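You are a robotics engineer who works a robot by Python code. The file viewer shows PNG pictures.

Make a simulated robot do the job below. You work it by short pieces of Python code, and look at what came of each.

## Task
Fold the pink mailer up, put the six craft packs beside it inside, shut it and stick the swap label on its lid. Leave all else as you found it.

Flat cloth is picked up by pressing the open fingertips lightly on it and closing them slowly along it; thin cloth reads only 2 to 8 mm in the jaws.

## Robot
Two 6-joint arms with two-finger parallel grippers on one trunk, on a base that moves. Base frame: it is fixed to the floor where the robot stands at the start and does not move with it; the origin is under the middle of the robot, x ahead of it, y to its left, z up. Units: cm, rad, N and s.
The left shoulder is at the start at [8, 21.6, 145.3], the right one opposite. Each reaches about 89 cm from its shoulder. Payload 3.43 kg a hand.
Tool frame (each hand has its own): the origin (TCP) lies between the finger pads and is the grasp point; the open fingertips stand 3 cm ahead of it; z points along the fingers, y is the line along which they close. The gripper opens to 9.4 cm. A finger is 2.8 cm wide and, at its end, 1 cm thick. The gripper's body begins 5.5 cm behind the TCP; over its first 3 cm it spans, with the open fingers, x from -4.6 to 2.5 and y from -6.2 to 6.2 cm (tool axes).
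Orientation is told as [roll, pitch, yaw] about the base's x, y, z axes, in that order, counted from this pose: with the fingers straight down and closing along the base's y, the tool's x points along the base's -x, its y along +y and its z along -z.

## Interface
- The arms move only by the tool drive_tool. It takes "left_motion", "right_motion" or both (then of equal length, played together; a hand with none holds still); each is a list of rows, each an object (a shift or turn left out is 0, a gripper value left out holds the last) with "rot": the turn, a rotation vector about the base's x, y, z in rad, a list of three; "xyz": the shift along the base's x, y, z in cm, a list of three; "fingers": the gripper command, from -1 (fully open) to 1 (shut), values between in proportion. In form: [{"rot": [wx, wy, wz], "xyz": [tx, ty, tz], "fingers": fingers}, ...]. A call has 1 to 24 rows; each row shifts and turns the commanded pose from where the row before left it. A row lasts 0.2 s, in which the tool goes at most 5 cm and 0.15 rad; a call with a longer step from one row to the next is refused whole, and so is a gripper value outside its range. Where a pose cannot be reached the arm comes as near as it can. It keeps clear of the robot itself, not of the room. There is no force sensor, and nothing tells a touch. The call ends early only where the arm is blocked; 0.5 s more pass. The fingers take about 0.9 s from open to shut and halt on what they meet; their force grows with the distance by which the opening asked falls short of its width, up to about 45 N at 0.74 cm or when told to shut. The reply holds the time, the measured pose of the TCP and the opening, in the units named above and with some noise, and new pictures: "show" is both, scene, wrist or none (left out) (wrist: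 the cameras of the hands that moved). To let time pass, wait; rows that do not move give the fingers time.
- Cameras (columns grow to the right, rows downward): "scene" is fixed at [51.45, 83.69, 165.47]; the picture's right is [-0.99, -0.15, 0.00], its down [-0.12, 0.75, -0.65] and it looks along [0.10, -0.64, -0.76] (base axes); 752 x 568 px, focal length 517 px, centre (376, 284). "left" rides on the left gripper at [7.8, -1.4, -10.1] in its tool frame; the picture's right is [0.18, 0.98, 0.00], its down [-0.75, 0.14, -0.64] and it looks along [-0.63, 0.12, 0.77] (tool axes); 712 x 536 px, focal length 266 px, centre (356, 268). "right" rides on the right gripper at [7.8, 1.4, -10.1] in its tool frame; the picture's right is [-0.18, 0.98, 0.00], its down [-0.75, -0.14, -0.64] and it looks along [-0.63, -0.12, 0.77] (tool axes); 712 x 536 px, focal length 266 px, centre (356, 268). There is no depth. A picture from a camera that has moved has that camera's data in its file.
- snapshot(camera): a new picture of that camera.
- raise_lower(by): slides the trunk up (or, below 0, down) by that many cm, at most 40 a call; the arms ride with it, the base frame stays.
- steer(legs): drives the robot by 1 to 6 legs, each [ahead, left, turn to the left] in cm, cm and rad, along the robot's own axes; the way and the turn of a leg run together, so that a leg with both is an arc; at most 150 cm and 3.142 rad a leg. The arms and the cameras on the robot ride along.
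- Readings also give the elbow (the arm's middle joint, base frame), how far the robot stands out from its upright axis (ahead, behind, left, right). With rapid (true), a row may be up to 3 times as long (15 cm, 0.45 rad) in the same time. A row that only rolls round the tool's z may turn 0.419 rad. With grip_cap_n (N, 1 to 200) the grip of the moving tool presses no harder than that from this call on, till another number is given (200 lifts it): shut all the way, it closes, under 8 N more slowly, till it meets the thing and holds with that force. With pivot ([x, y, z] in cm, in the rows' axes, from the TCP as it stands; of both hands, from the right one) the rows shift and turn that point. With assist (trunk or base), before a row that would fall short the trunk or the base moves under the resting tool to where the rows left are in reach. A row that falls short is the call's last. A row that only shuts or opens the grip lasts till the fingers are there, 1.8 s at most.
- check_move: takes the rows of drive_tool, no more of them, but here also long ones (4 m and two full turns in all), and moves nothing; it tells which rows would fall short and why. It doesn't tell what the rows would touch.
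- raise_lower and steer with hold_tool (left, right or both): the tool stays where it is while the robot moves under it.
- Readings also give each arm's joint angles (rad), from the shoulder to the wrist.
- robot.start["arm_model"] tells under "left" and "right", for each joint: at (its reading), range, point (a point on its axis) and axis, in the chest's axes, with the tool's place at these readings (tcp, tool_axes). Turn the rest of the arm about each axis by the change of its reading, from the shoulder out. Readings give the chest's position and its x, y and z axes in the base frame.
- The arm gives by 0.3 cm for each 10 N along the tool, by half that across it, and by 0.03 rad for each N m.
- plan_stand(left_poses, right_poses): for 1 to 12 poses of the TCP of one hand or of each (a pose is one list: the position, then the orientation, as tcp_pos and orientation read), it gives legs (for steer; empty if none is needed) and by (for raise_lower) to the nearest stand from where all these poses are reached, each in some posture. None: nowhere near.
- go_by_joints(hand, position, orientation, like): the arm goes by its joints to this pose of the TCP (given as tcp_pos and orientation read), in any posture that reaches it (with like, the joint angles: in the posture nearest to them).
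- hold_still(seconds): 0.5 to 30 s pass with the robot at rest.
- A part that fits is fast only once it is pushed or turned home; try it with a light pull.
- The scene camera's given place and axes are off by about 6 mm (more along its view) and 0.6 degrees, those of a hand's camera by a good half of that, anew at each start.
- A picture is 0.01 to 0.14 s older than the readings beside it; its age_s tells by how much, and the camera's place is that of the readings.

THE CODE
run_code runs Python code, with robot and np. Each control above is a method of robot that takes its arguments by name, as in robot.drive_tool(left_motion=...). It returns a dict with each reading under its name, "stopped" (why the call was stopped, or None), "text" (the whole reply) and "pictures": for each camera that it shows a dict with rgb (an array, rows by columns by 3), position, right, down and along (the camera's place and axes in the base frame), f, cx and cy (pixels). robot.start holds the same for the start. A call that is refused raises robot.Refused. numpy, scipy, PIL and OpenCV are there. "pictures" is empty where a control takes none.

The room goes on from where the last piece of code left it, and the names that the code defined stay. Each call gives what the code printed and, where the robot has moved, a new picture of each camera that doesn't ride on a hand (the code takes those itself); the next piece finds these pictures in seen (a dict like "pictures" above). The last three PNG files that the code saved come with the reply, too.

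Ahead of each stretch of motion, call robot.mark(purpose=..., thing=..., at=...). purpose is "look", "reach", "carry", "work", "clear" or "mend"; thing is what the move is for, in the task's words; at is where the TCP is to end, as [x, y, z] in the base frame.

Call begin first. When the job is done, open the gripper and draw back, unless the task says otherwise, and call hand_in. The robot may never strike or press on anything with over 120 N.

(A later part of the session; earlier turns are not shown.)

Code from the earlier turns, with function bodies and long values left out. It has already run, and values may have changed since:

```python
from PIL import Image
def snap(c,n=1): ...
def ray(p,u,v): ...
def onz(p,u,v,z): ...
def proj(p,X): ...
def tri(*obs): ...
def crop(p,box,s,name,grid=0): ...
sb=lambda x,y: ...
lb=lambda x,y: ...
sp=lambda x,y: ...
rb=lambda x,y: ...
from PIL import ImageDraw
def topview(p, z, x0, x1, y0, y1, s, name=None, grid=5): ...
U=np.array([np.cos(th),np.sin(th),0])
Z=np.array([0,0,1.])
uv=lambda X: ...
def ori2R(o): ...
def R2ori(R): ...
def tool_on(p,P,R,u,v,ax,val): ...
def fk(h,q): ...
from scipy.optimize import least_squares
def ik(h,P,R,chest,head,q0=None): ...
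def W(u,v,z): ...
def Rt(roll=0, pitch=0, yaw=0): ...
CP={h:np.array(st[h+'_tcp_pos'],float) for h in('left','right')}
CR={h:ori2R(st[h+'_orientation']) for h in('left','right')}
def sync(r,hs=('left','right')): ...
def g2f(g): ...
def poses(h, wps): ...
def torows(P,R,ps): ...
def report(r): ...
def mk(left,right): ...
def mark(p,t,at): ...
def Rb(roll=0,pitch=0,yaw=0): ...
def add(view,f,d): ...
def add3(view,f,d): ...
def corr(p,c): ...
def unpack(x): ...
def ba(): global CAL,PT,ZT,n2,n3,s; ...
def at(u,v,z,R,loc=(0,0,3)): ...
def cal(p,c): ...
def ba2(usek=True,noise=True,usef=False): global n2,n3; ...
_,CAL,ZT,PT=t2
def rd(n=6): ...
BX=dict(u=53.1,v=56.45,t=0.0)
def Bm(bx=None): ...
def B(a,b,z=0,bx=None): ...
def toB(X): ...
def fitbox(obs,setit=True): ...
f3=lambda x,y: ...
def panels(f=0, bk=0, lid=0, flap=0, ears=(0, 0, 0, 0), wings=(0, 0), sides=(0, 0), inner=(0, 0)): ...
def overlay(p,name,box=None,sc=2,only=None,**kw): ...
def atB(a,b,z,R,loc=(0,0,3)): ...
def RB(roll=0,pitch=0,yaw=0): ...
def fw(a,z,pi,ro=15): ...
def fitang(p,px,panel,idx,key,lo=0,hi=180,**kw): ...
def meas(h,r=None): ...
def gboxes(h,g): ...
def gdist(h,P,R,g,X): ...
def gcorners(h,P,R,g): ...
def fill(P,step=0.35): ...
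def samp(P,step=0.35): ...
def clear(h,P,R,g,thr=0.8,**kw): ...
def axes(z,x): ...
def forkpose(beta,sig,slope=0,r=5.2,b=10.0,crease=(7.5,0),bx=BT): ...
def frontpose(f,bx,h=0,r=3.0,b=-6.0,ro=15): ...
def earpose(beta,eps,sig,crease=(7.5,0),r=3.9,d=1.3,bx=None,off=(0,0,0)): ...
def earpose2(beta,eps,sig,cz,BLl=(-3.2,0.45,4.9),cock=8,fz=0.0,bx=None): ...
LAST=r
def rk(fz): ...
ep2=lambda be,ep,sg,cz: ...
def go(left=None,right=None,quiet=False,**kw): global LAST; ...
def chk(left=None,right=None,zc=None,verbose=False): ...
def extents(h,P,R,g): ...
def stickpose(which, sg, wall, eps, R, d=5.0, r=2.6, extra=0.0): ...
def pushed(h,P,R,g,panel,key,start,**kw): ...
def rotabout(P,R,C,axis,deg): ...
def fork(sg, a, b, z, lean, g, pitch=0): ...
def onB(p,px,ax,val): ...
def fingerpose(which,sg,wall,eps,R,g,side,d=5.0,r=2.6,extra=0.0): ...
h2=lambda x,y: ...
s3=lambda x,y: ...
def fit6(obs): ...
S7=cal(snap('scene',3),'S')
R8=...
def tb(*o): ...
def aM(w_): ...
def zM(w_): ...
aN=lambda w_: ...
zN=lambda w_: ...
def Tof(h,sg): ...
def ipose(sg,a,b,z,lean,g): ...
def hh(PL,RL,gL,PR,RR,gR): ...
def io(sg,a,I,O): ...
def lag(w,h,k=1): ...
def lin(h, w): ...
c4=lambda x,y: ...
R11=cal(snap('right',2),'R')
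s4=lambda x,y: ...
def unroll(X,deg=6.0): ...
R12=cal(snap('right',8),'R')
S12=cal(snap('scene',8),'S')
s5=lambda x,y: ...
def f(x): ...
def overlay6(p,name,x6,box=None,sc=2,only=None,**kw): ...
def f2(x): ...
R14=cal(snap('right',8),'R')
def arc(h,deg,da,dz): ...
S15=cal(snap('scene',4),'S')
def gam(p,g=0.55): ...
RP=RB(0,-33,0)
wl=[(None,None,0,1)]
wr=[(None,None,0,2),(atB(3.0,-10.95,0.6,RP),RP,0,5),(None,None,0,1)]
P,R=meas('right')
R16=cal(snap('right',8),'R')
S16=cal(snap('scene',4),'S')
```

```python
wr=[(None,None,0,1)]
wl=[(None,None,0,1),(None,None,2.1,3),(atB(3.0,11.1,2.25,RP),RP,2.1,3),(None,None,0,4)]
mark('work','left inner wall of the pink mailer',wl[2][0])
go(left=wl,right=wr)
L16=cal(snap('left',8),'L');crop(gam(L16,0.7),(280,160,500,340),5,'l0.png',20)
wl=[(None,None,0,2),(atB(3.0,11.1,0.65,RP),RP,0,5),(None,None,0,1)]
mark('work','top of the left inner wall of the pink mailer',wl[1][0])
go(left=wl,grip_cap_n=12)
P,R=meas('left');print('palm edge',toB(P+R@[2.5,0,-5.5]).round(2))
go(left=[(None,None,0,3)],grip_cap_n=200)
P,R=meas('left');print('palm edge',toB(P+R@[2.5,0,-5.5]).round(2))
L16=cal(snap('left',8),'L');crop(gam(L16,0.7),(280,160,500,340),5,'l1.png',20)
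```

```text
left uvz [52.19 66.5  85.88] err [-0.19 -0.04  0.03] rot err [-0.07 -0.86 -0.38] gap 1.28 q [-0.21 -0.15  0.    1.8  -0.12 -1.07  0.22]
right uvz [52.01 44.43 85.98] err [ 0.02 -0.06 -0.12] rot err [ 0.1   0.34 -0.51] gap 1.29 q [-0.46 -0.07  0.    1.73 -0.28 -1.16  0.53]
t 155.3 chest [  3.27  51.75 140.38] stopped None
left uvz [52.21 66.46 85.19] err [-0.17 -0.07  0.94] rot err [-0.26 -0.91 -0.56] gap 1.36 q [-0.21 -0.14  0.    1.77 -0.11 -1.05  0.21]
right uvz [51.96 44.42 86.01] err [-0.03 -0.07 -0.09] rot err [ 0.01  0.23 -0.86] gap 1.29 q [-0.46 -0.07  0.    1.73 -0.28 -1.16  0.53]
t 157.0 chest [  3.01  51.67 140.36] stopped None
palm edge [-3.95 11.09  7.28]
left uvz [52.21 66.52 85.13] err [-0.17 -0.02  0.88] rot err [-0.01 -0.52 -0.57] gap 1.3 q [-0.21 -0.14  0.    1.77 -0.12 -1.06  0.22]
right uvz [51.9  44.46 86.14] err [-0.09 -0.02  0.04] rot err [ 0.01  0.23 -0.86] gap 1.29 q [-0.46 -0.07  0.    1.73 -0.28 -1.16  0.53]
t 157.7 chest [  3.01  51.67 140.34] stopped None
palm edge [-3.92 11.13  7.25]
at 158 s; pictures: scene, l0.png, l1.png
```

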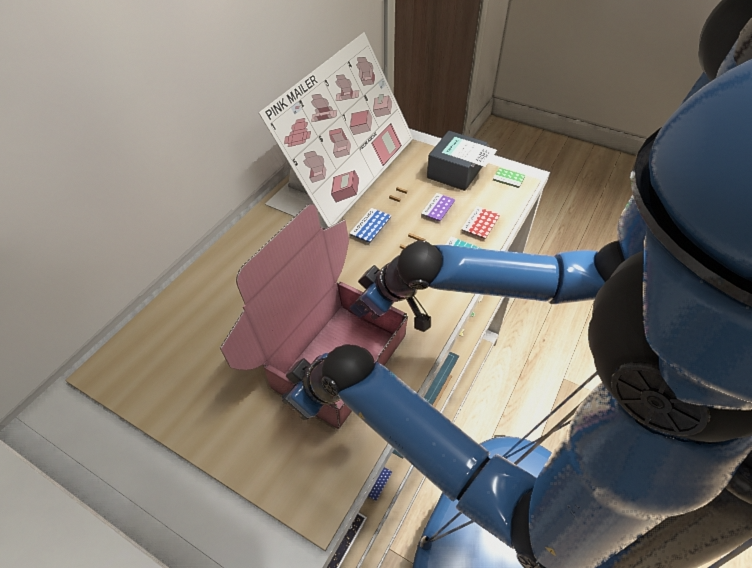

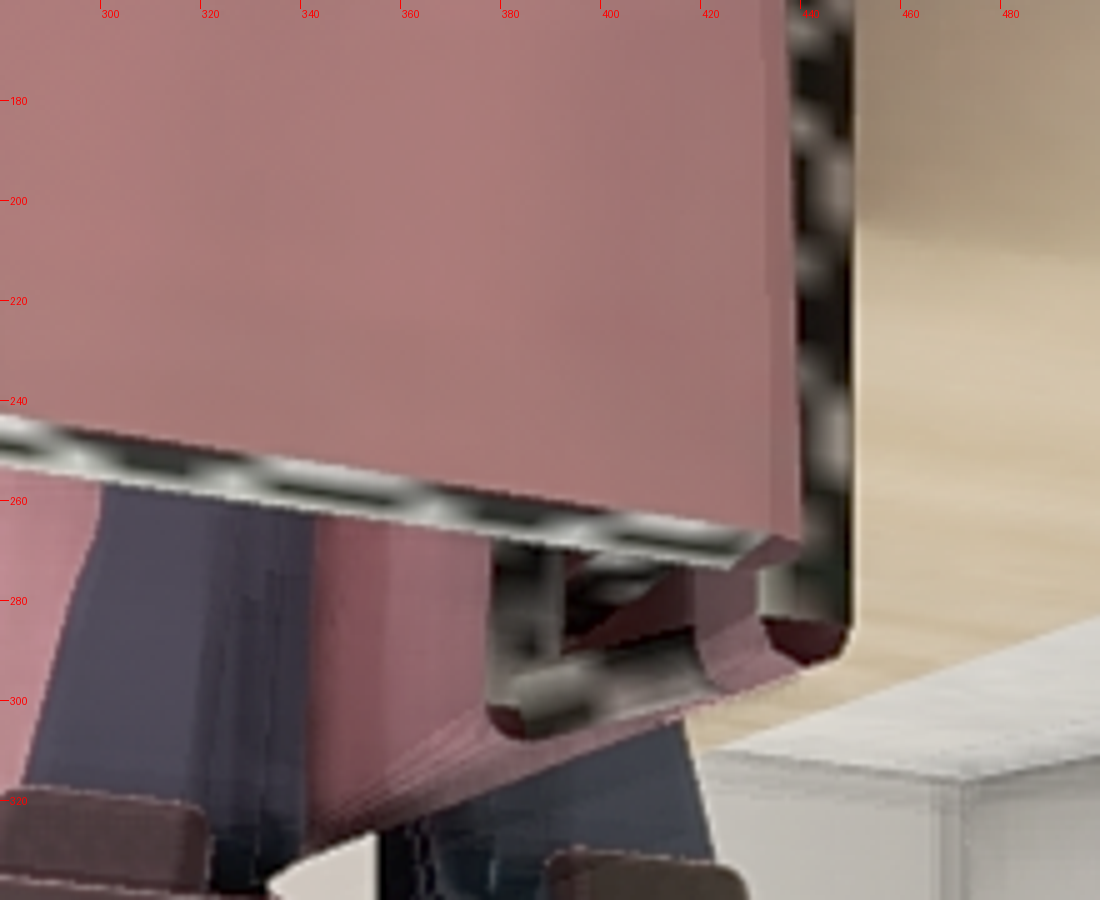

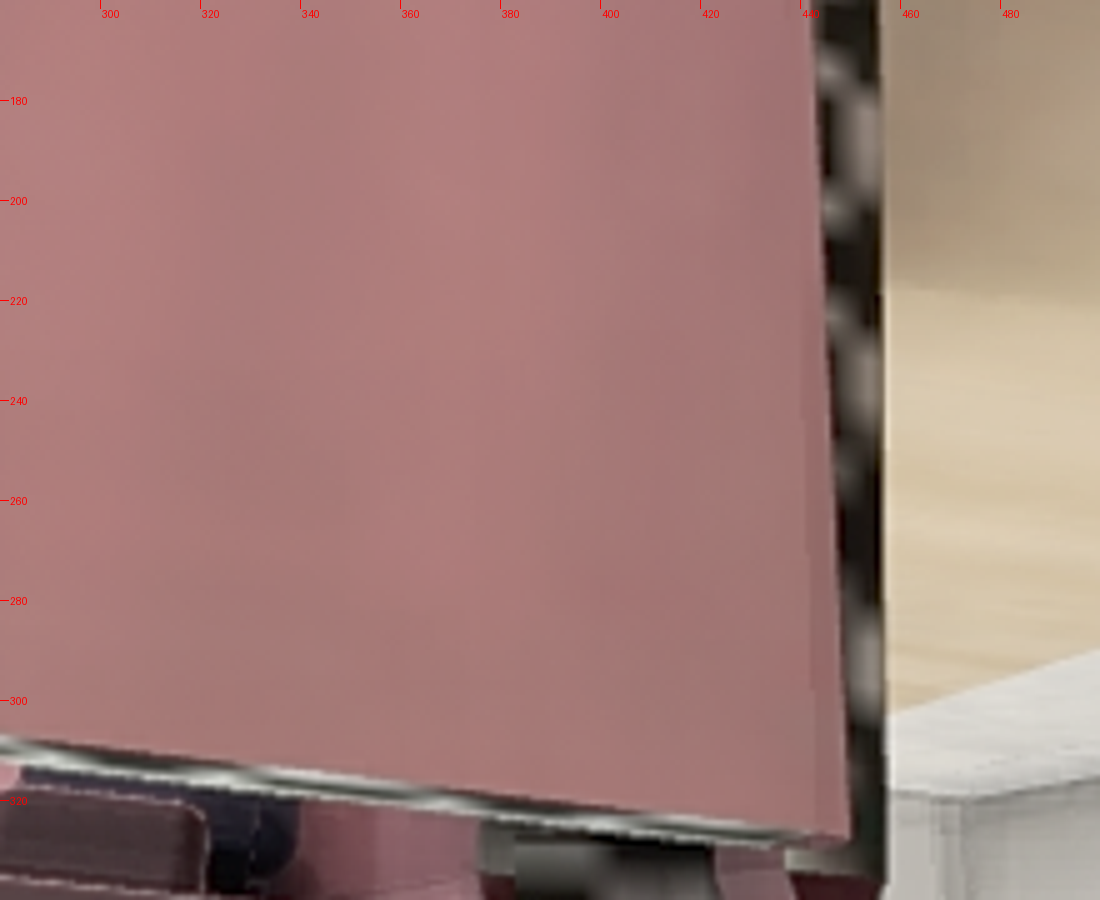

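```python
wl=[(CP['left']+1.0*Z,None,0,2)]
RY=Rt(0,0,90)
Rm=Rt(0,-20,25)
wr=[(None,None,3.4,1),(None,None,3.4,2),(atB(-0.3,-10.95,8.9,RP),RP,3.4,2),(at(45.5,33,91.5,Rm),Rm,9.4,4),(at(42.45,21.15,86.5,RY),RY,9.4,8)]
for P,R,g in poses('right',wr): print(uv(P+R@[0,0,3]).round(1),extents('right',P,R,g),clear('right',P,R,g,0.8,f=87,bk=88,ears=(90,)*4,sides=(90,90),inner=(180,180)))
ok=chk(left=wl,right=wr)
```

```text
[53.6 44.5 83.6] low 1.9 f+10, vmax 49.9 body6 []
[53.6 44.5 83.6] low 1.9 f+10, vmax 49.9 body6 []
[53.6 44.5 83.6] low 1.9 f+10, vmax 49.9 body6 []
[52.  44.5 86.8] low 5.1 f+10, vmax 50.0 body6 []
[50.3 44.5 90. ] low 8.3 f+10, vmax 50.0 body6 []
[49.1 41.7 90.3] low 8.5 f+10, vmax 48.0 f+12 []
[47.9 38.8 90.7] low 8.7 f+10, vmax 45.2 f+12 []
[46.7 35.9 91.1] low 9.0 f+10, vmax 42.4 f+12 []
[45.5 33.  91.5] low 9.3 f+10, vmax 39.4 f+12 []
[45.2 31.7 90.9] low 8.8 f+10, vmax 37.9 f+12 []
[44.8 30.5 90.4] low 8.3 f+10, vmax 36.2 f+11 []
[44.5 29.2 89.8] low 7.8 f+10, vmax 34.6 f+11 []
[44.2 27.9 89.2] low 7.4 f+10, vmax 32.8 f+11 []
[43.8 26.6 88.7] low 7.0 f+10, vmax 31.4 bbox7 []
[43.5 25.2 88.1] low 6.6 f+10, vmax 30.1 bbox7 []
[43.1 23.9 87.6] low 6.2 f+10, vmax 28.8 bbox7 []
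[42.8 22.5 87. ] low 5.9 f+10, vmax 27.5 bbox7 []
[42.4 21.2 86.5] low 5.6 f+10, vmax 26.1 bbox7 []
left 18 rows; max err 0.0 at 1 qmin [-0.21 -0.13  0.    1.75 -0.12 -1.08  0.22] qmax [-0.21 -0.13  0.    1.77 -0.12 -1.06  0.22] maxstep 0.02
right 18 rows; max err 0.0 at 8 qmin [-0.51 -0.21  0.    1.73 -0.28 -1.88 -1.85] qmax [ 0.27 -0.06  0.    2.19  0.08 -1.16  0.52] maxstep 0.21
every row is in reach
at 158 s; pictures: scene
```

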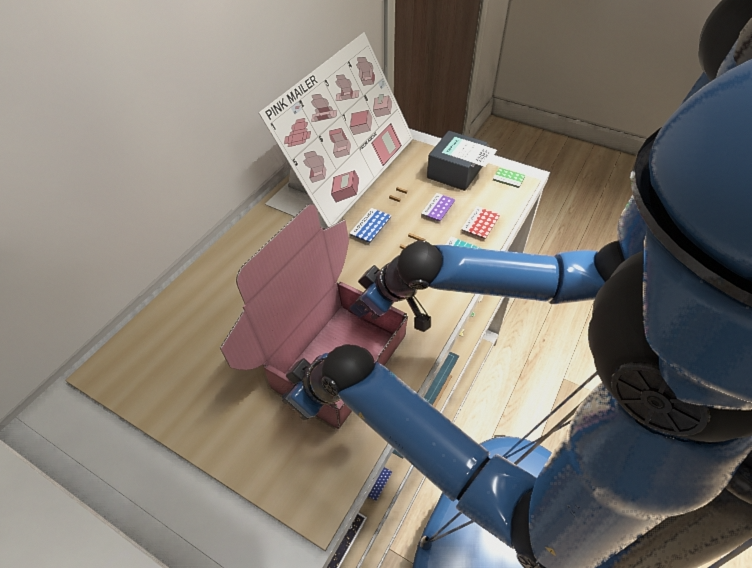

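```python
wr=[(None,None,3.4,3),(atB(-0.8,-10.95,9.8,RP),RP,3.4,3),(at(45.5,33,92,Rm),Rm,9.4,4),(at(42.45,21.15,86.5,RY),RY,9.4,8)]
mark('reach','teal craft pack',wr[-1][0])
go(left=wl,right=wr)
S17=cal(snap('scene',6),'S');R17=cal(snap('right',3),'R')
def drawpts(p,pts,name,box=(0,0,712,400),sc=2):
    im=Image.fromarray(p['rgb']).crop(box).resize((int((box[2]-box[0])*sc),int((box[3]-box[1])*sc)),Image.BICUBIC);d=ImageDraw.Draw(im)
    for X in pts:
        x,y=(proj(p,X)-box[:2])*sc;d.ellipse([x-4,y-4,x+4,y+4],outline=(255,0,255))
    im.save(name)
drawpts(R17,[PT[k] for k in PT if k[:3] in('te_','re_','pu_','bl_')],'r.png');crop(S17,(220,120,560,440),3.5,'s.png',20)
```

```text
left uvz [52.18 66.58 85.09] err [-0.2   0.05 -0.16] rot err [ 0.04 -0.46 -0.14] gap 1.3 q [-0.21 -0.15  0.    1.78 -0.13 -1.06  0.23]
right uvz [42.53 21.14 89.64] err [ 0.08 -0.01  0.14] rot err [ 0.29 -0.23 -0.19] gap 9.41 q [ 0.28 -0.07  0.    1.95  0.   -1.88 -1.85]
t 162.0 chest [  3.21  51.66 140.36] stopped None
at 162 s; pictures: scene, r.png, s.png
```

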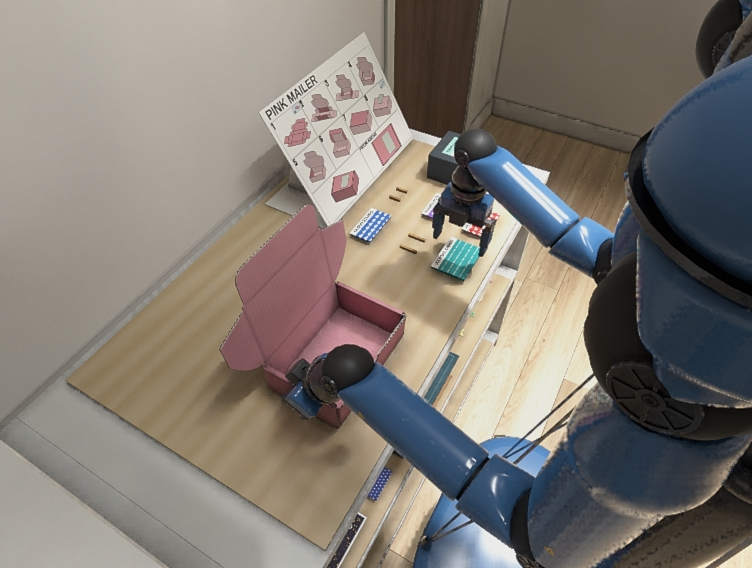

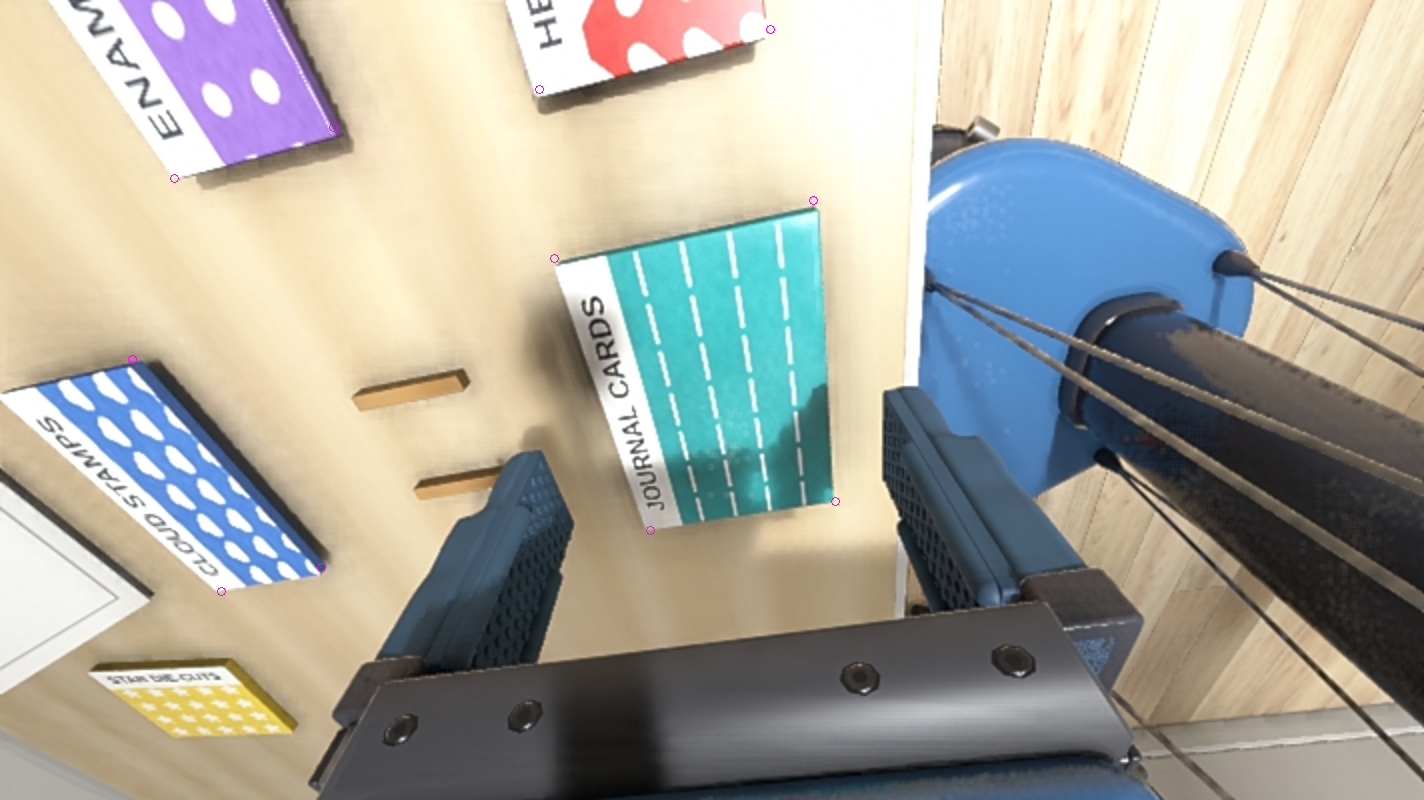

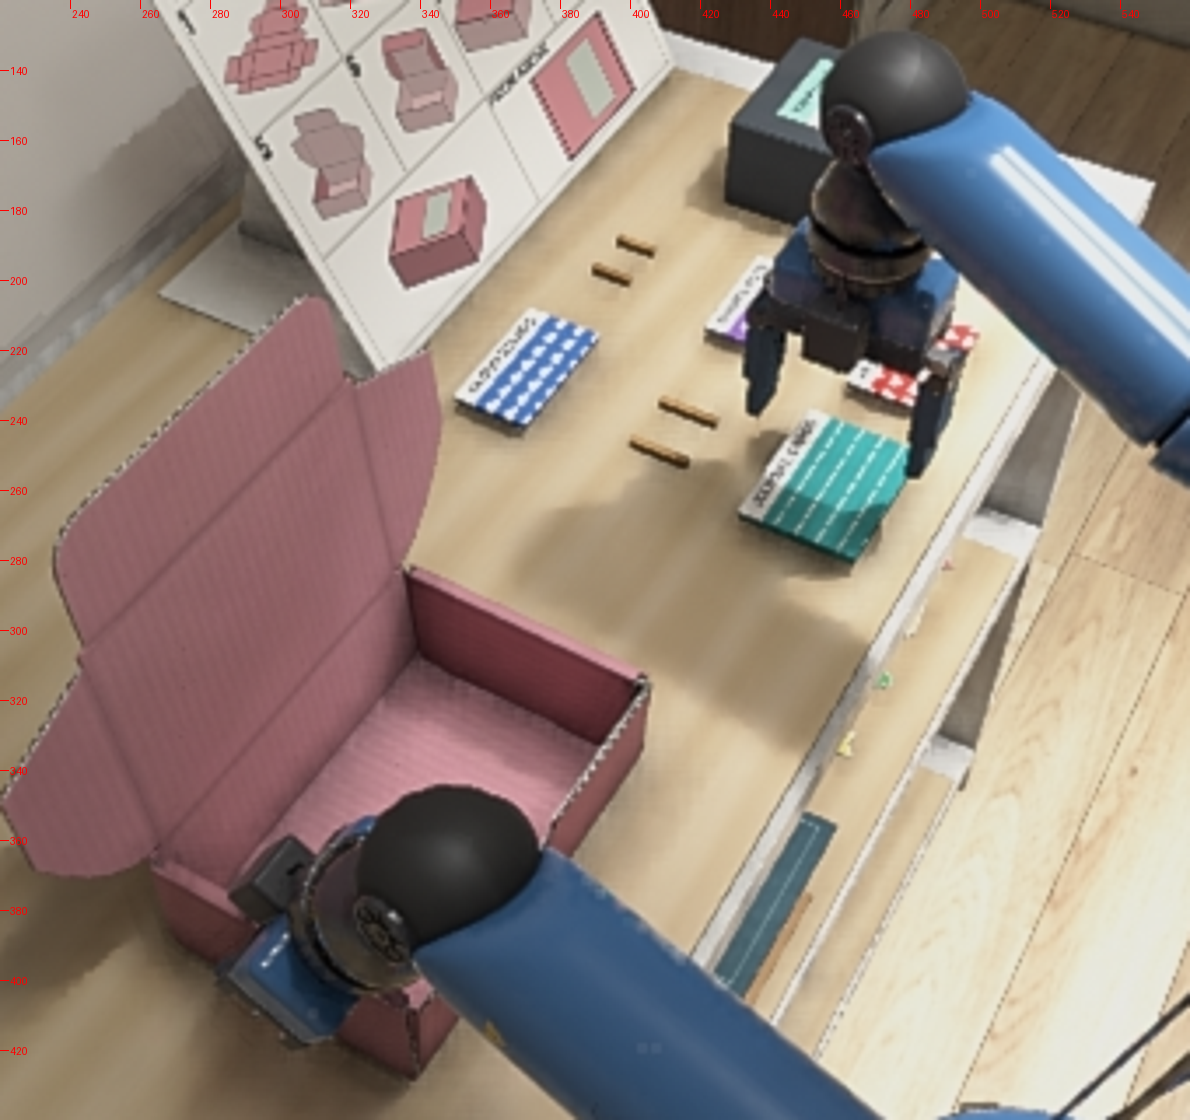

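```python
s35=lambda x,y:(220+x/3.5,120+y/3.5)
def pcorner(x,k,z=None):
    u,v,t,wu,wv,zt=x;su={'b':1,'f':-1}[k[0]];sv={'l':1,'r':-1}[k[1]];c,s_=np.cos(np.radians(t)),np.sin(np.radians(t))
    du,dv=su*wu/2,sv*wv/2;return W(u+c*du-s_*dv,v+s_*du+c*dv,zt if z is None else z)
PK={}
def fitpack(n,x0,obs):
    t=least_squares(lambda x:np.concatenate([proj(p,pcorner(x,k))-np.array(a) for p,k,a in obs]+[(x-x0)*0.05]),np.array(x0,float),loss='soft_l1');PK[n]=t.x;print(n,t.x.round(2),'max res',np.abs(t.fun).max().round(1))
fitpack('teal',[42.4,21.1,0,7.8,10.6,82.2],[(R17,'bl',h2(651,530)),(R17,'br',h2(557,266)),(R17,'fr',h2(818,210)),(R17,'fl',h2(833,503)),(R12,'bl',h2(590,316)),(R12,'br',h2(226,444)),(R14,'bl',h2(232,361)),(R14,'fl',h2(36,108)),(S12,'br',s4(1009,228)),(S12,'fr',s4(1130,275)),(S12,'fl',s4(1056,397)),(S12,'bl',s4(925,346))])
fitpack('blue',[64.2,21.1,0,5.4,10,82.3],[(R17,'br',h2(5,394)),(R17,'fr',h2(134,364)),(R17,'fl',h2(322,571)),(R17,'bl',h2(224,590)),(R14,'fr',h2(287,636)),(R14,'fl',h2(440,611)),(R14,'br',h2(343,693)),(S12,'br',s4(688,112)),(S12,'fr',s4(764,140)),(S12,'fl',s4(676,245)),(S12,'bl',s4(600,214))])
fitpack('purple',[53.4,7.6,0,4.8,8.5,82.5],[(R17,'bl',h2(177,179)),(R17,'fl',h2(334,135)),(R12,'fl',h2(205,613)),(R12,'bl',h2(311,706)),(R14,'fl',h2(61,506)),(R14,'bl',h2(141,580)),(S15,'br',s4(950,52)),(S15,'fr',s4(1019,75)),(S15,'fl',s4(957,162)),(S15,'bl',s4(885,137))])
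fitpack('red',[42.4,7.6,0,5.9,8.9,82.5],[(R17,'bl',h2(540,96)),(R17,'fl',h2(769,37)),(S15,'br',s4(1112,107)),(S15,'fr',s4(1198,137)),(S15,'fl',s4(1137,231)),(S15,'bl',s4(1046,197))])
fitpack('yellow',[76.2,35.7,-4,8,7,82.5],[(R17,'br',h2(90,673)),(R17,'fr',h2(222,666)),(R17,'fl',h2(292,734)),(R17,'bl',h2(175,737)),(R11,'fl',h2(193,471)),(R11,'fr',h2(59,301)),(R8,'fr',h2(72,185)),(R8,'fl',h2(198,375)),(R8,'bl',h2(32,386))])
def bottom(n,p,k,px):
    zs=np.arange(80.5,83,0.02);e=[np.linalg.norm(proj(p,pcorner(PK[n],k,z))-np.array(px)) for z in zs];print(n,'bottom',zs[np.argmin(e)].round(2),round(min(e),1))
bottom('teal',R14,'bl',h2(244,355));bottom('teal',R14,'fl',h2(57,108));bottom('blue',R17,'fr',h2(148,360));bottom('yellow',R17,'fr',h2(232,658));bottom('yellow',R8,'fl',h2(209,372));bottom('purple',R17,'fl',h2(345,135))
crop(S7,(480,155,540,195),16,'s.png',10)
```

```text
teal [42.6  21.28 -0.5   7.79 10.34 82.17] max res 3.6
blue [64.49 21.39  0.44  5.32  9.99 81.8 ] max res 2.2
purple [53.67  7.46 -0.07  4.9   9.09 81.66] max res 3.5
red [42.46  7.74  0.03  5.84  9.06 82.07] max res 1.0
yellow [76.76 35.08 -7.87  7.85  6.93 81.32] max res 9.6
teal bottom 81.56 1.6
teal bottom 81.46 1.6
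blue bottom 81.2 1.0
yellow bottom 80.72 0.2
yellow bottom 81.02 0.4
purple bottom 81.16 0.4
at 162 s; pictures: s.png
```

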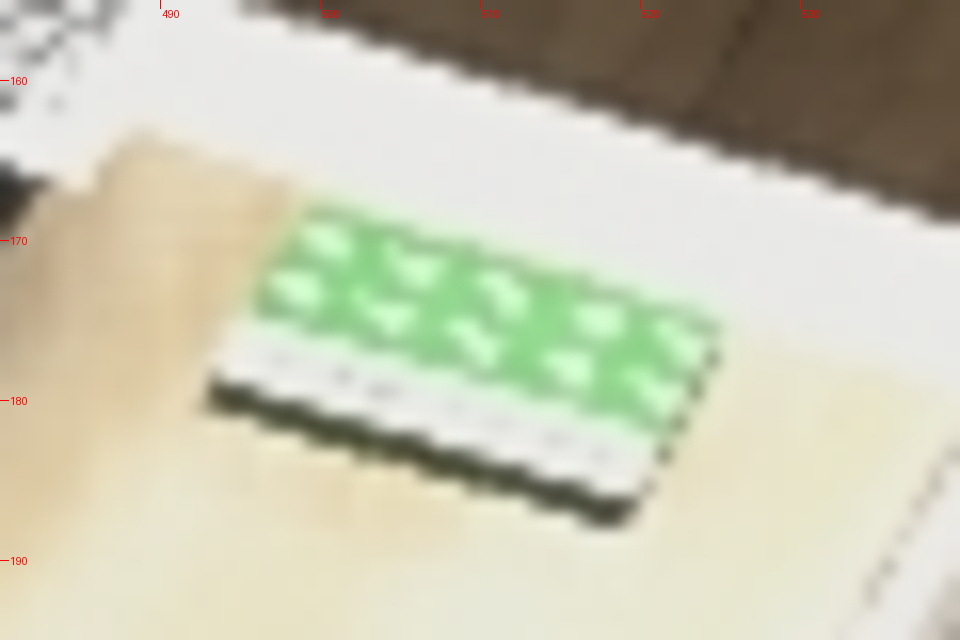

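```python
obs=[(S17,(-7.6,-11.35,7.4),s35(650,679)),(S17,(7.5,-11.35,7.4),s35(408,566)),(S17,(-7.68,11.38,-0.15),s35(413,1080)),(S17,(7.55,11.38,7.4),s35(151,868)),(S17,(-7.68,-11.38,-0.15),s35(642,752))]
fitbox(obs);print(BX)
R=Rt(0,0,89.5)
w=[(at(42.55,21.28,83.5,R),R,9.4,1),(at(42.55,21.28,81.36,R),R,9.4,2),(None,None,7.2,3)]
mark('reach','teal craft pack',w[1][0])
r=go(right=w)
R18=cal(snap('right',2),'R');crop(R18,(0,0,712,400),2,'r.png')
```

```text
box [51.14 55.7  -1.13] res [-1.1 -1.2  0.4 -0.7  1.   1.4 -0.8 -0.5  0.3  1.2]
{'u': np.float64(51.136272499720945), 'v': np.float64(55.69947629990322), 't': np.float64(-1.1344319066854585)}
left uvz [52.18 66.58 85.09] err [-0.2   0.05 -0.16] rot err [ 0.04 -0.46 -0.14] gap 1.3 q [-0.21 -0.15  0.    1.78 -0.13 -1.06  0.23]
right uvz [42.43 21.3  84.4 ] err [-0.12  0.02  0.04] rot err [ 0.11 -0.06 -0.15] gap 7.67 q [ 0.27 -0.09  0.    1.8   0.   -1.72 -1.84]
t 164.2 chest [  3.2   51.67 140.36] stopped None
at 164 s; pictures: scene, r.png
```

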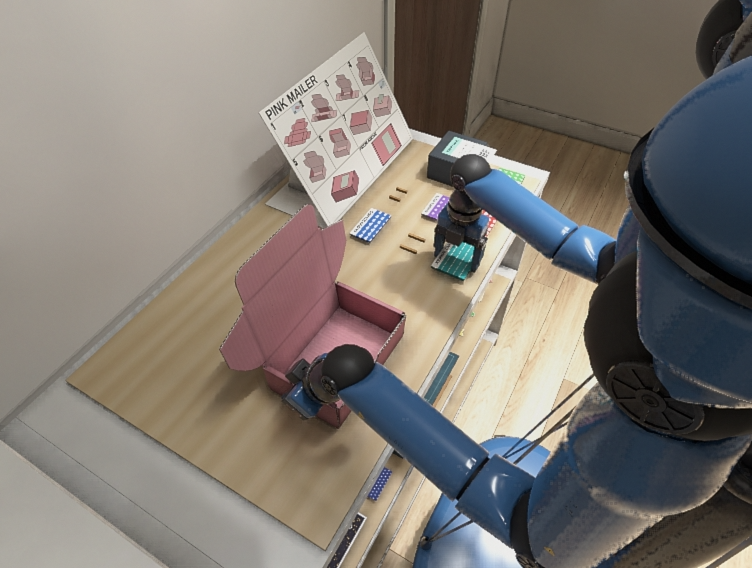

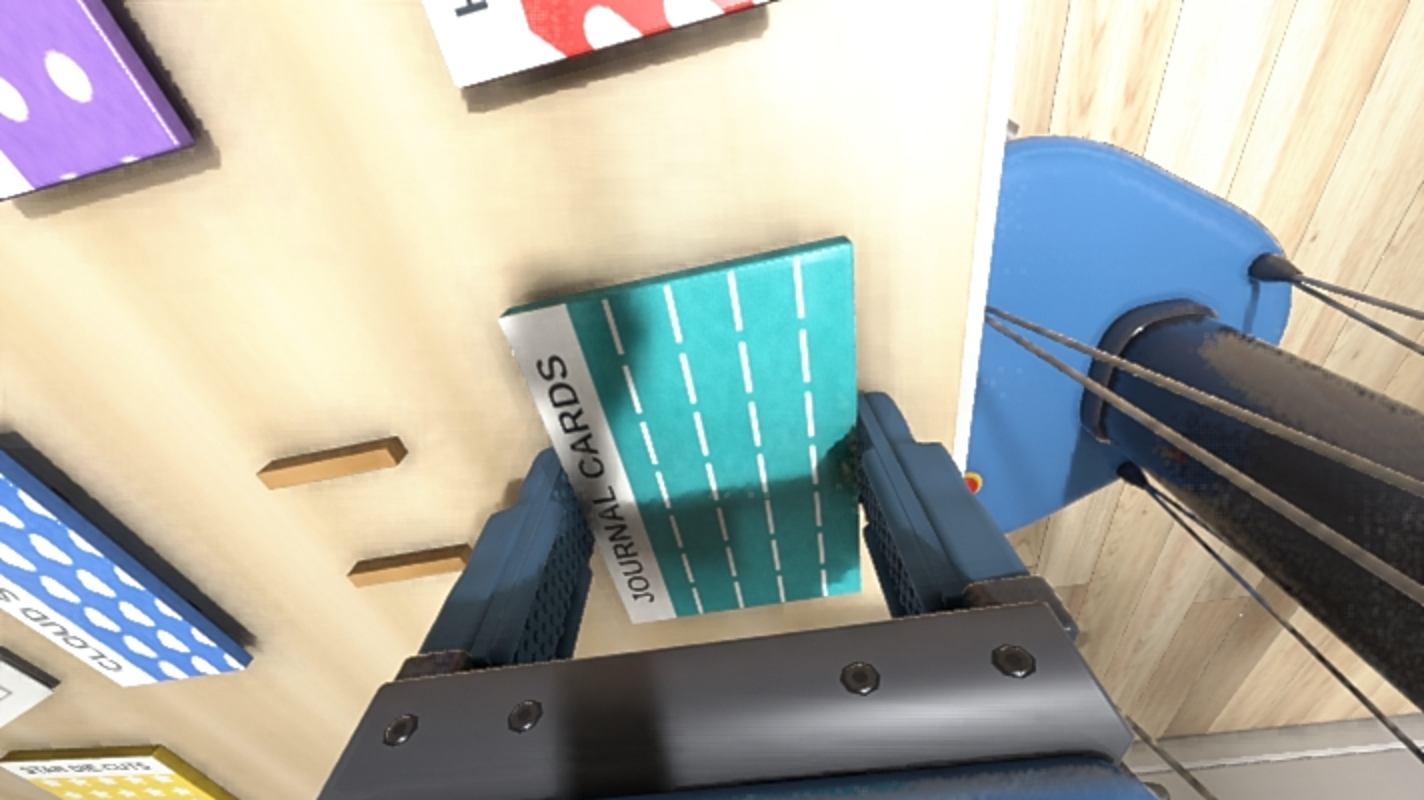

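```python
ST=dict(f=87,bk=88,ears=(90,)*4,sides=(90,90),inner=(180,180))
SA,SB=0.6,-1.6
def carry(g,ztip,Rp,first):
    # from the present pose up, over the right wall and down to the stack
    return first+[(atB(-1.5,-17.5,10.3,Rp),Rp,g,None),(atB(0.3,-5.0,10.0,Rp),Rp,g,3),(atB(SA,SB,7.3,Rp),Rp,g,2),(atB(SA,SB,ztip+1.0,Rp),Rp,g,2),(atB(SA,SB,ztip,Rp),Rp,g,1)]
Rp=RB(0,0,90)
w=carry(7.2,0.02,Rp,[(at(42.8,22,85,R),R,7.2,2)])
for P,R_,g in poses('right',w): print(toB(P+R_@[0,0,3]).round(1),clear('right',P,R_,8.7,0.9,**ST),hh(CP['left'],CR['left'],1.3,P,R_,8.7))
if chk(right=w):
    mark('carry','teal craft pack',w[-1][0])
    go(right=w)
    R18=cal(snap('right',2),'R');crop(R18,(0,0,712,400),2,'r.png')
```

```text
[ -7.8 -34.2   2.1] [] 34.9
[ -7.7 -33.9   3.9] [] 34.5
[ -6.6 -31.1   5. ] [] 31.8
[ -5.6 -28.4   6. ] [] 29.0
[ -4.6 -25.7   7.1] [] 26.3
[ -3.6 -23.    8.2] [] 23.7
[ -2.5 -20.2   9.2] [] 21.1
[ -1.5 -17.5  10.3] [] 18.6
[ -0.9 -13.3  10.2] [] 14.5
[-0.3 -9.2 10.1] [] 10.6
[ 0.3 -5.  10. ] [] 7.0
[ 0.4 -3.3  8.6] [] 5.0
[ 0.6 -1.6  7.3] [] 3.2
[ 0.6 -1.6  4.2] [] 2.3
[ 0.6 -1.6  1. ] [] 2.3
[ 0.6 -1.6  0. ] ['base-f+1 0.0', 'base-f-1 0.0'] 2.3
right 16 rows; max err 0.0 at 14 qmin [-0.54 -0.08  0.    1.27  0.   -2.   -1.82] qmax [ 0.26  0.34  0.    1.92  0.   -1.6  -1.02] maxstep 0.1
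every row is in reach
left uvz [52.17 66.58 85.09] err [-0.21  0.04 -0.16] rot err [ 0.04 -0.46 -0.14] gap 1.3 q [-0.21 -0.15  0.    1.78 -0.13 -1.06  0.23]
right uvz [51.7  54.22 84.11] err [-0.    0.13  0.01] rot err [ 0.06 -0.   -0.03] gap 7.67 q [-0.54  0.33  0.    1.27  0.   -1.6  -1.01]
t 167.7 chest [  3.19  51.69 140.37] stopped None
at 168 s; pictures: scene, r.png
```

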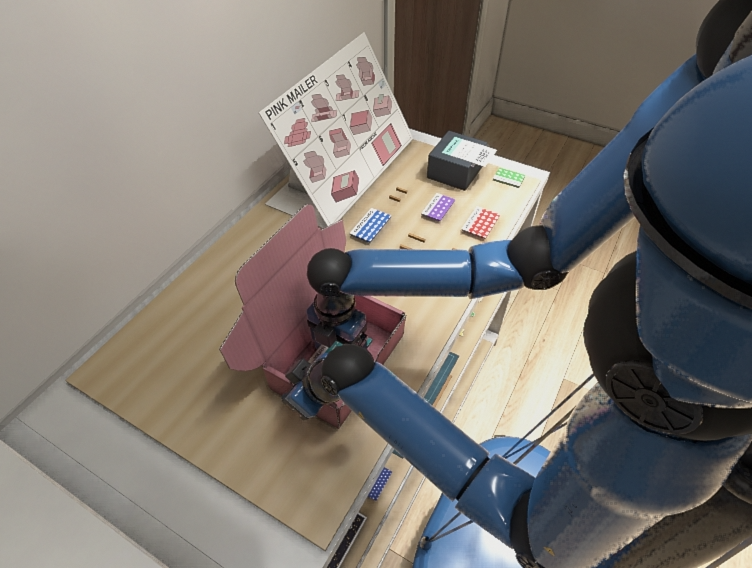

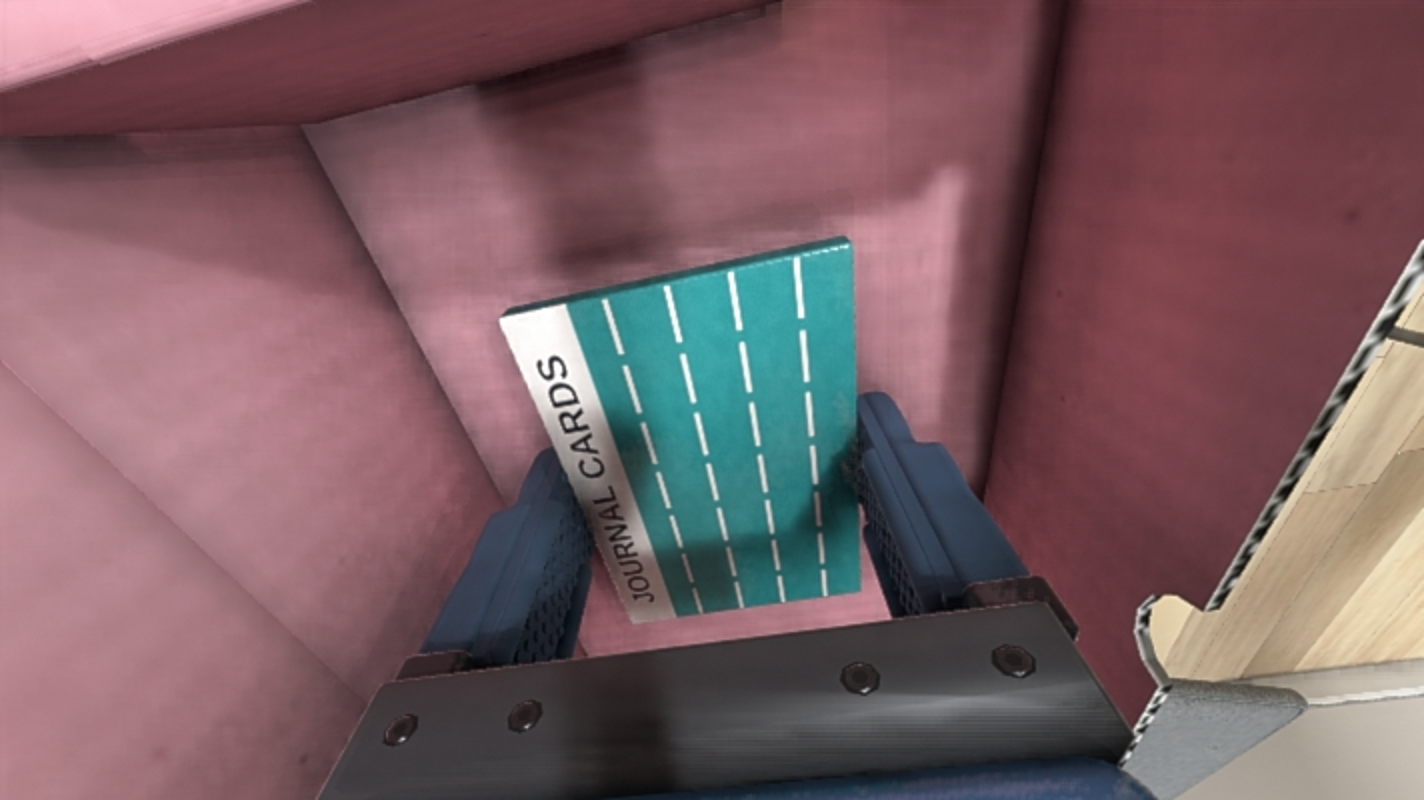

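```python
ch=np.array(LAST['chest position'],float);hd=LAST['robot x, y, heading'][2];q0=LAST['right_joint angles']
print(ch)
def reach(h,P,R,dz=0,du=0,q=None):
    c=ch+np.array([0,0,dz])+du*U;qq,e=ik(h,P,R,c,hd,LAST[h+'_joint angles'] if q is None else q);return np.round(qq,2),round(e,2)
for n,(u,v,R) in dict(blue=(64.5,21.4,Rt(0,0,90)),purple=(53.6,7.5,Rt(0,0,90)),red=(42.5,7.7,Rt(0,0,90)),green=(41.5,-10,Rt(0,0,0)),y0=(76.5,35.3,Rt(0,0,-5)),y15=(76.5,35.3,Rt(0,-15,-5)),y25=(76.5,35.3,Rt(0,-25,-5)),y30=(76.5,35.3,Rt(0,-30,-5))).items():
    for dz in(0,-10): print(n,dz,reach('right',at(u,v,81.1,R),R,dz))
print(robot.start['arm_model']['right'])
```

```text
[ 21.5   47.11 140.37]
blue 0 (array([ 0.16,  0.58,  0.  ,  0.86,  0.  , -1.45, -1.73]), np.float64(0.0))
blue -10 (array([ 0.16,  0.56,  0.  ,  1.22,  0.  , -1.78, -1.73]), np.float64(0.0))
purple 0 (array([ 0.48,  0.36,  0.  ,  1.22,  0.  , -1.59, -2.06]), np.float64(0.0))
purple -10 (array([ 0.48,  0.38,  0.  ,  1.51, -0.  , -1.89, -2.06]), np.float64(0.0))
red 0 (array([ 0.62,  0.08,  0.  ,  1.61, -0.  , -1.69, -2.19]), np.float64(0.0))
red -10 (array([ 0.62,  0.12,  0.  ,  1.87, -0.  , -2.  , -2.19]), np.float64(0.0))
green 0 (array([ 0.92,  0.44,  0.  ,  1.11, -0.  , -1.55, -0.92]), np.float64(0.0))
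green -10 (array([ 0.92,  0.44,  0.  ,  1.42, -0.  , -1.86, -0.92]), np.float64(0.0))
y0 0 (array([-0.08,  0.95,  0.  ,  0.22,  0.  , -1.01,  0.17]), np.float64(4.83))
y0 -10 (array([-0.08,  1.09,  0.  ,  0.22,  0.  , -1.25,  0.17]), np.float64(1.53))
y15 0 (array([-0.09,  0.91,  0.  ,  0.22, -0.03, -0.83,  0.19]), np.float64(1.23))
y15 -10 (array([-0.09,  0.76,  0.  ,  0.83, -0.02, -1.33,  0.18]), np.float64(0.0))
y25 0 (array([-0.1 ,  0.71,  0.  ,  0.55, -0.05, -0.83,  0.21]), np.float64(0.0))
y25 -10 (array([-0.1 ,  0.61,  0.  ,  1.07, -0.04, -1.24,  0.19]), np.float64(0.0))
y30 0 (array([-0.1 ,  0.62,  0.  ,  0.69, -0.07, -0.79,  0.22]), np.float64(0.0))
y30 -10 (array([-0.1 ,  0.54,  0.  ,  1.15, -0.05, -1.17,  0.19]), np.float64(0.0))
{'at': [0.68714, 0.47438, 0.0, 1.37689, 0.0, -1.85127, -0.68714], 'range': [[-1.8675, 1.8675], [-1.15192, 2.16421], [0.0, 0.0], [0.03491, 2.56563], [-2.86234, 2.86234], [-2.00713, 2.00713], [-3.00197, 3.00197]], 'point': [[7.97, -21.56, 10.21], [7.97, -21.56, 0.02], [11.81, -24.71, -9.65], [23.32, -34.15, -30.53], [31.66, -41.0, -31.27], [47.7, -54.16, -25.29], [47.7, -54.16, -32.29]], 'axis': [[0.0002, 0.0, -1.0], [-0.6343, -0.7731, -0.0001], [0.0, 0.0, 0.0], [-0.6343, -0.7731, -0.0001], [0.7428, -0.6096, 0.2769], [-0.6344, -0.773, -0.0001], [0.0002, -0.0001, -1.0]], 'slides': [False, False, False, False, False, False, False], 'tcp': [47.7, -54.16, -45.79], 'tool_axes': [[-1.0, 0.0001, -0.0002], [0.0001, 1.0, -0.0001], [0.0002, -0.0001, -1.0]]}
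at 168 s; pictures: none, as the robot has not moved
```

```python
def leave(g,R0):
    return [(None,None,g,1),(atB(SA-0.2,SB-0.6,7.0,R0),R0,g,2),(atB(0.0,-6.0,10.0,R0),R0,g,2),(atB(-1.5,-15.5,10.0,R0),R0,g,2)]
w=leave(8.6,Rp)+[(at(43.5,14,88,RY),RY,7.6,6),(at(42.46,7.74,85.0,RY),RY,7.6,3)]
if chk(right=w):
    mark('clear','teal craft pack',w[3][0]);go(right=w[:1],quiet=True)
    mark('reach','red craft pack',w[-1][0]);go(right=w[1:])
    R18=cal(snap('right',3),'R');drawpts(R18,[pcorner(PK[n],k,82.15) for n in('red','purple') for k in('bl','br','fl','fr')],'r.png')
    S18=cal(snap('scene',4),'S');crop(S18,(220,120,560,440),3.5,'s.png',20)
```

```text
right 16 rows; max err 0.0 at 6 qmin [-0.54  0.02  0.    1.27 -0.   -1.99 -2.19] qmax [ 0.62  0.33  0.    1.94  0.   -1.6  -1.02] maxstep 0.13
every row is in reach
left uvz [52.17 66.54 85.1 ] err [-0.21  0.01 -0.15] rot err [-0.01 -0.4  -0.12] gap 1.3 q [-0.21 -0.14  0.    1.78 -0.13 -1.06  0.23]
right uvz [42.41  7.95 87.94] err [-0.05  0.21 -0.06] rot err [ 0.    0.   -0.07] gap 7.57 q [ 0.61  0.08  0.    1.73  0.   -1.81 -2.19]
t 172.1 chest [  3.21  51.63 140.36] stopped None
at 172 s; pictures: scene, r.png, s.png
```

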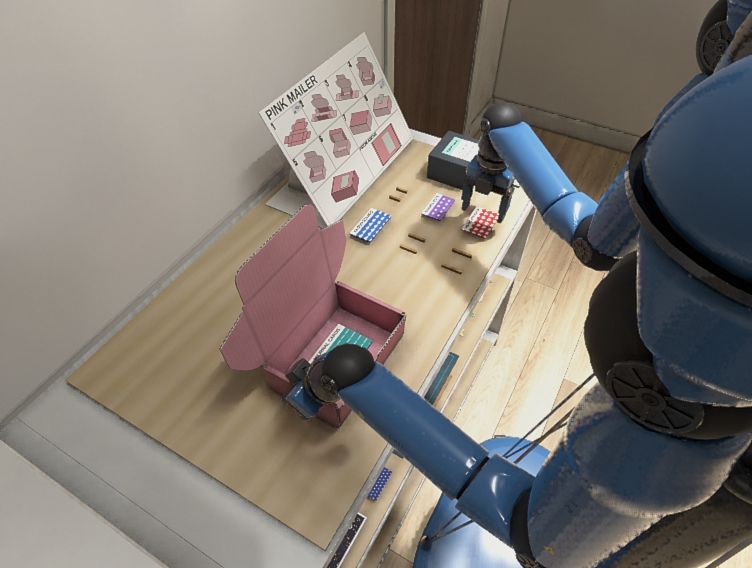

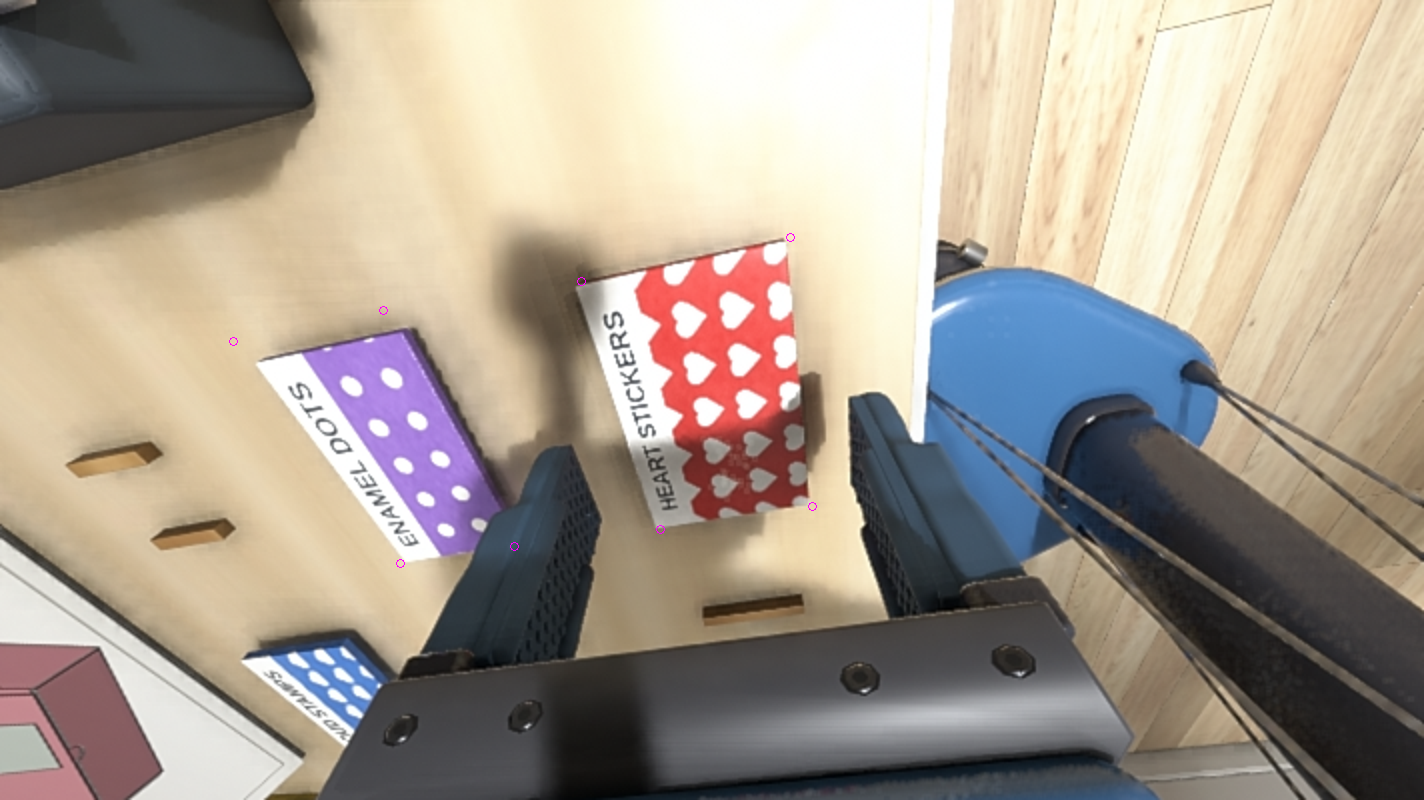

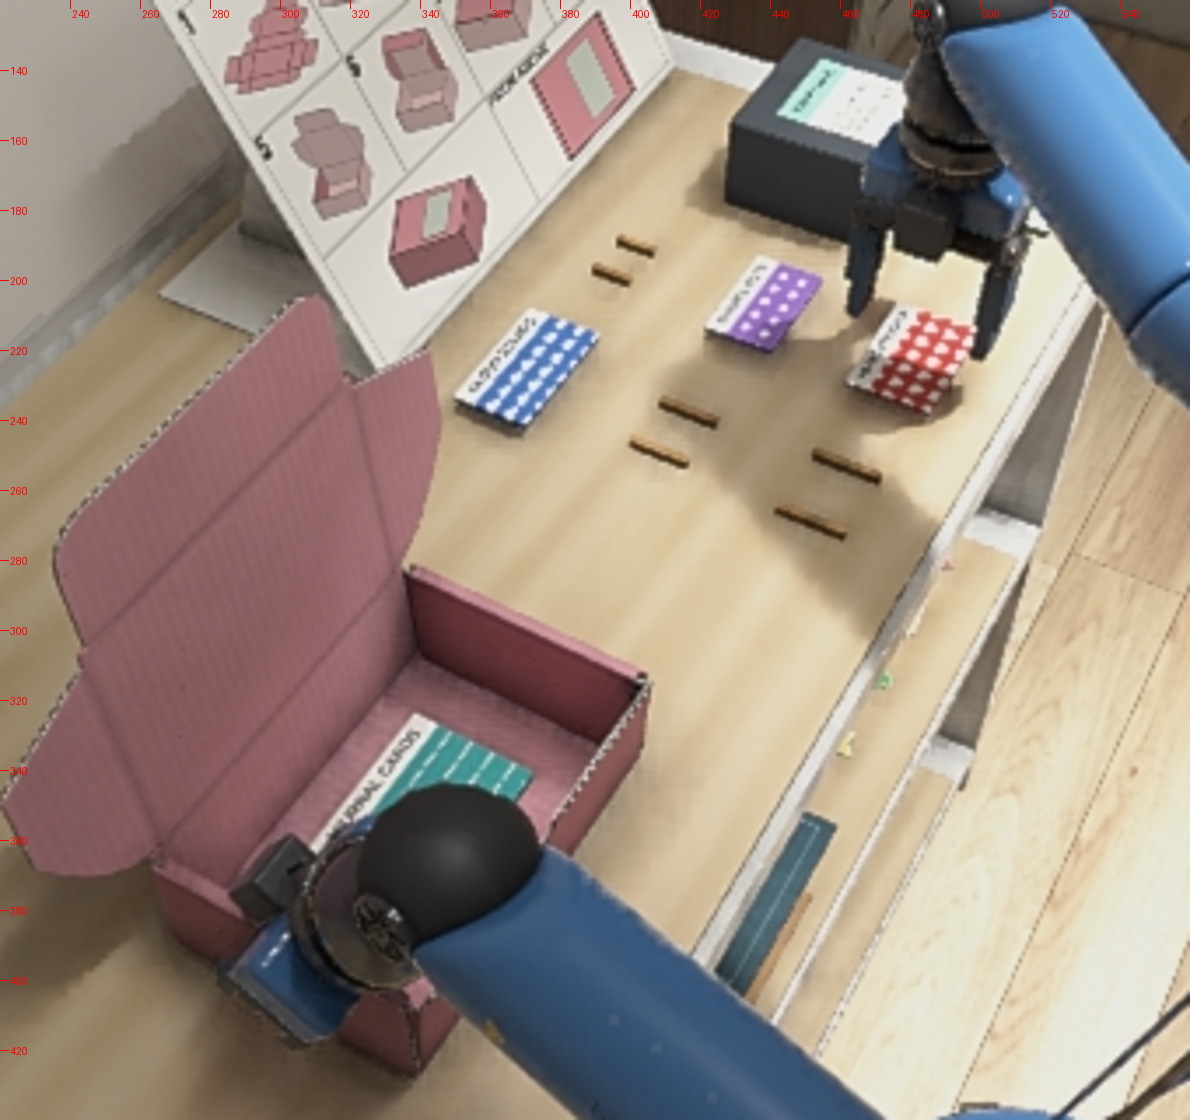

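```python
R17b=R17
fitpack('red',[42.4,7.6,0,5.9,8.9,82.0],[(R17,'bl',h2(540,96)),(R17,'fl',h2(769,37)),(R18,'br',h2(578,288)),(R18,'fr',h2(786,240)),(R18,'fl',h2(809,505)),(R18,'bl',h2(657,527))])
fitpack('purple',[53.4,7.6,0,4.8,8.5,82.0],[(R17,'bl',h2(177,179)),(R17,'fl',h2(334,135)),(R12,'fl',h2(205,613)),(R12,'bl',h2(311,706)),(R14,'fl',h2(61,506)),(R14,'bl',h2(141,580)),(R18,'br',h2(257,364)),(R18,'fr',h2(404,330)),(R18,'bl',h2(405,560))])
bottom('purple',R18,'fr',h2(415,326))
crop(R18,(270,100,420,180),9,'r.png',10);crop(R12,(0,180,60,260),10,'r2.png',10)
# stick height
print(*tb((R17,h2(461,370)),(R14,h2(203,479)),(R12,h2(445,516))))
```

```text
red [42.55  7.8   0.57  5.9   8.94 81.98] max res 1.0
purple [53.71  7.85  0.52  4.97  8.37 81.71] max res 4.3
purple bottom 81.0 1.6
[  1.26 -36.54  -0.48] [array([0.1, 1.6]), array([ 0.9, -0.9]), array([-2.1,  1.3])]
at 172 s; pictures: r.png, r2.png
```

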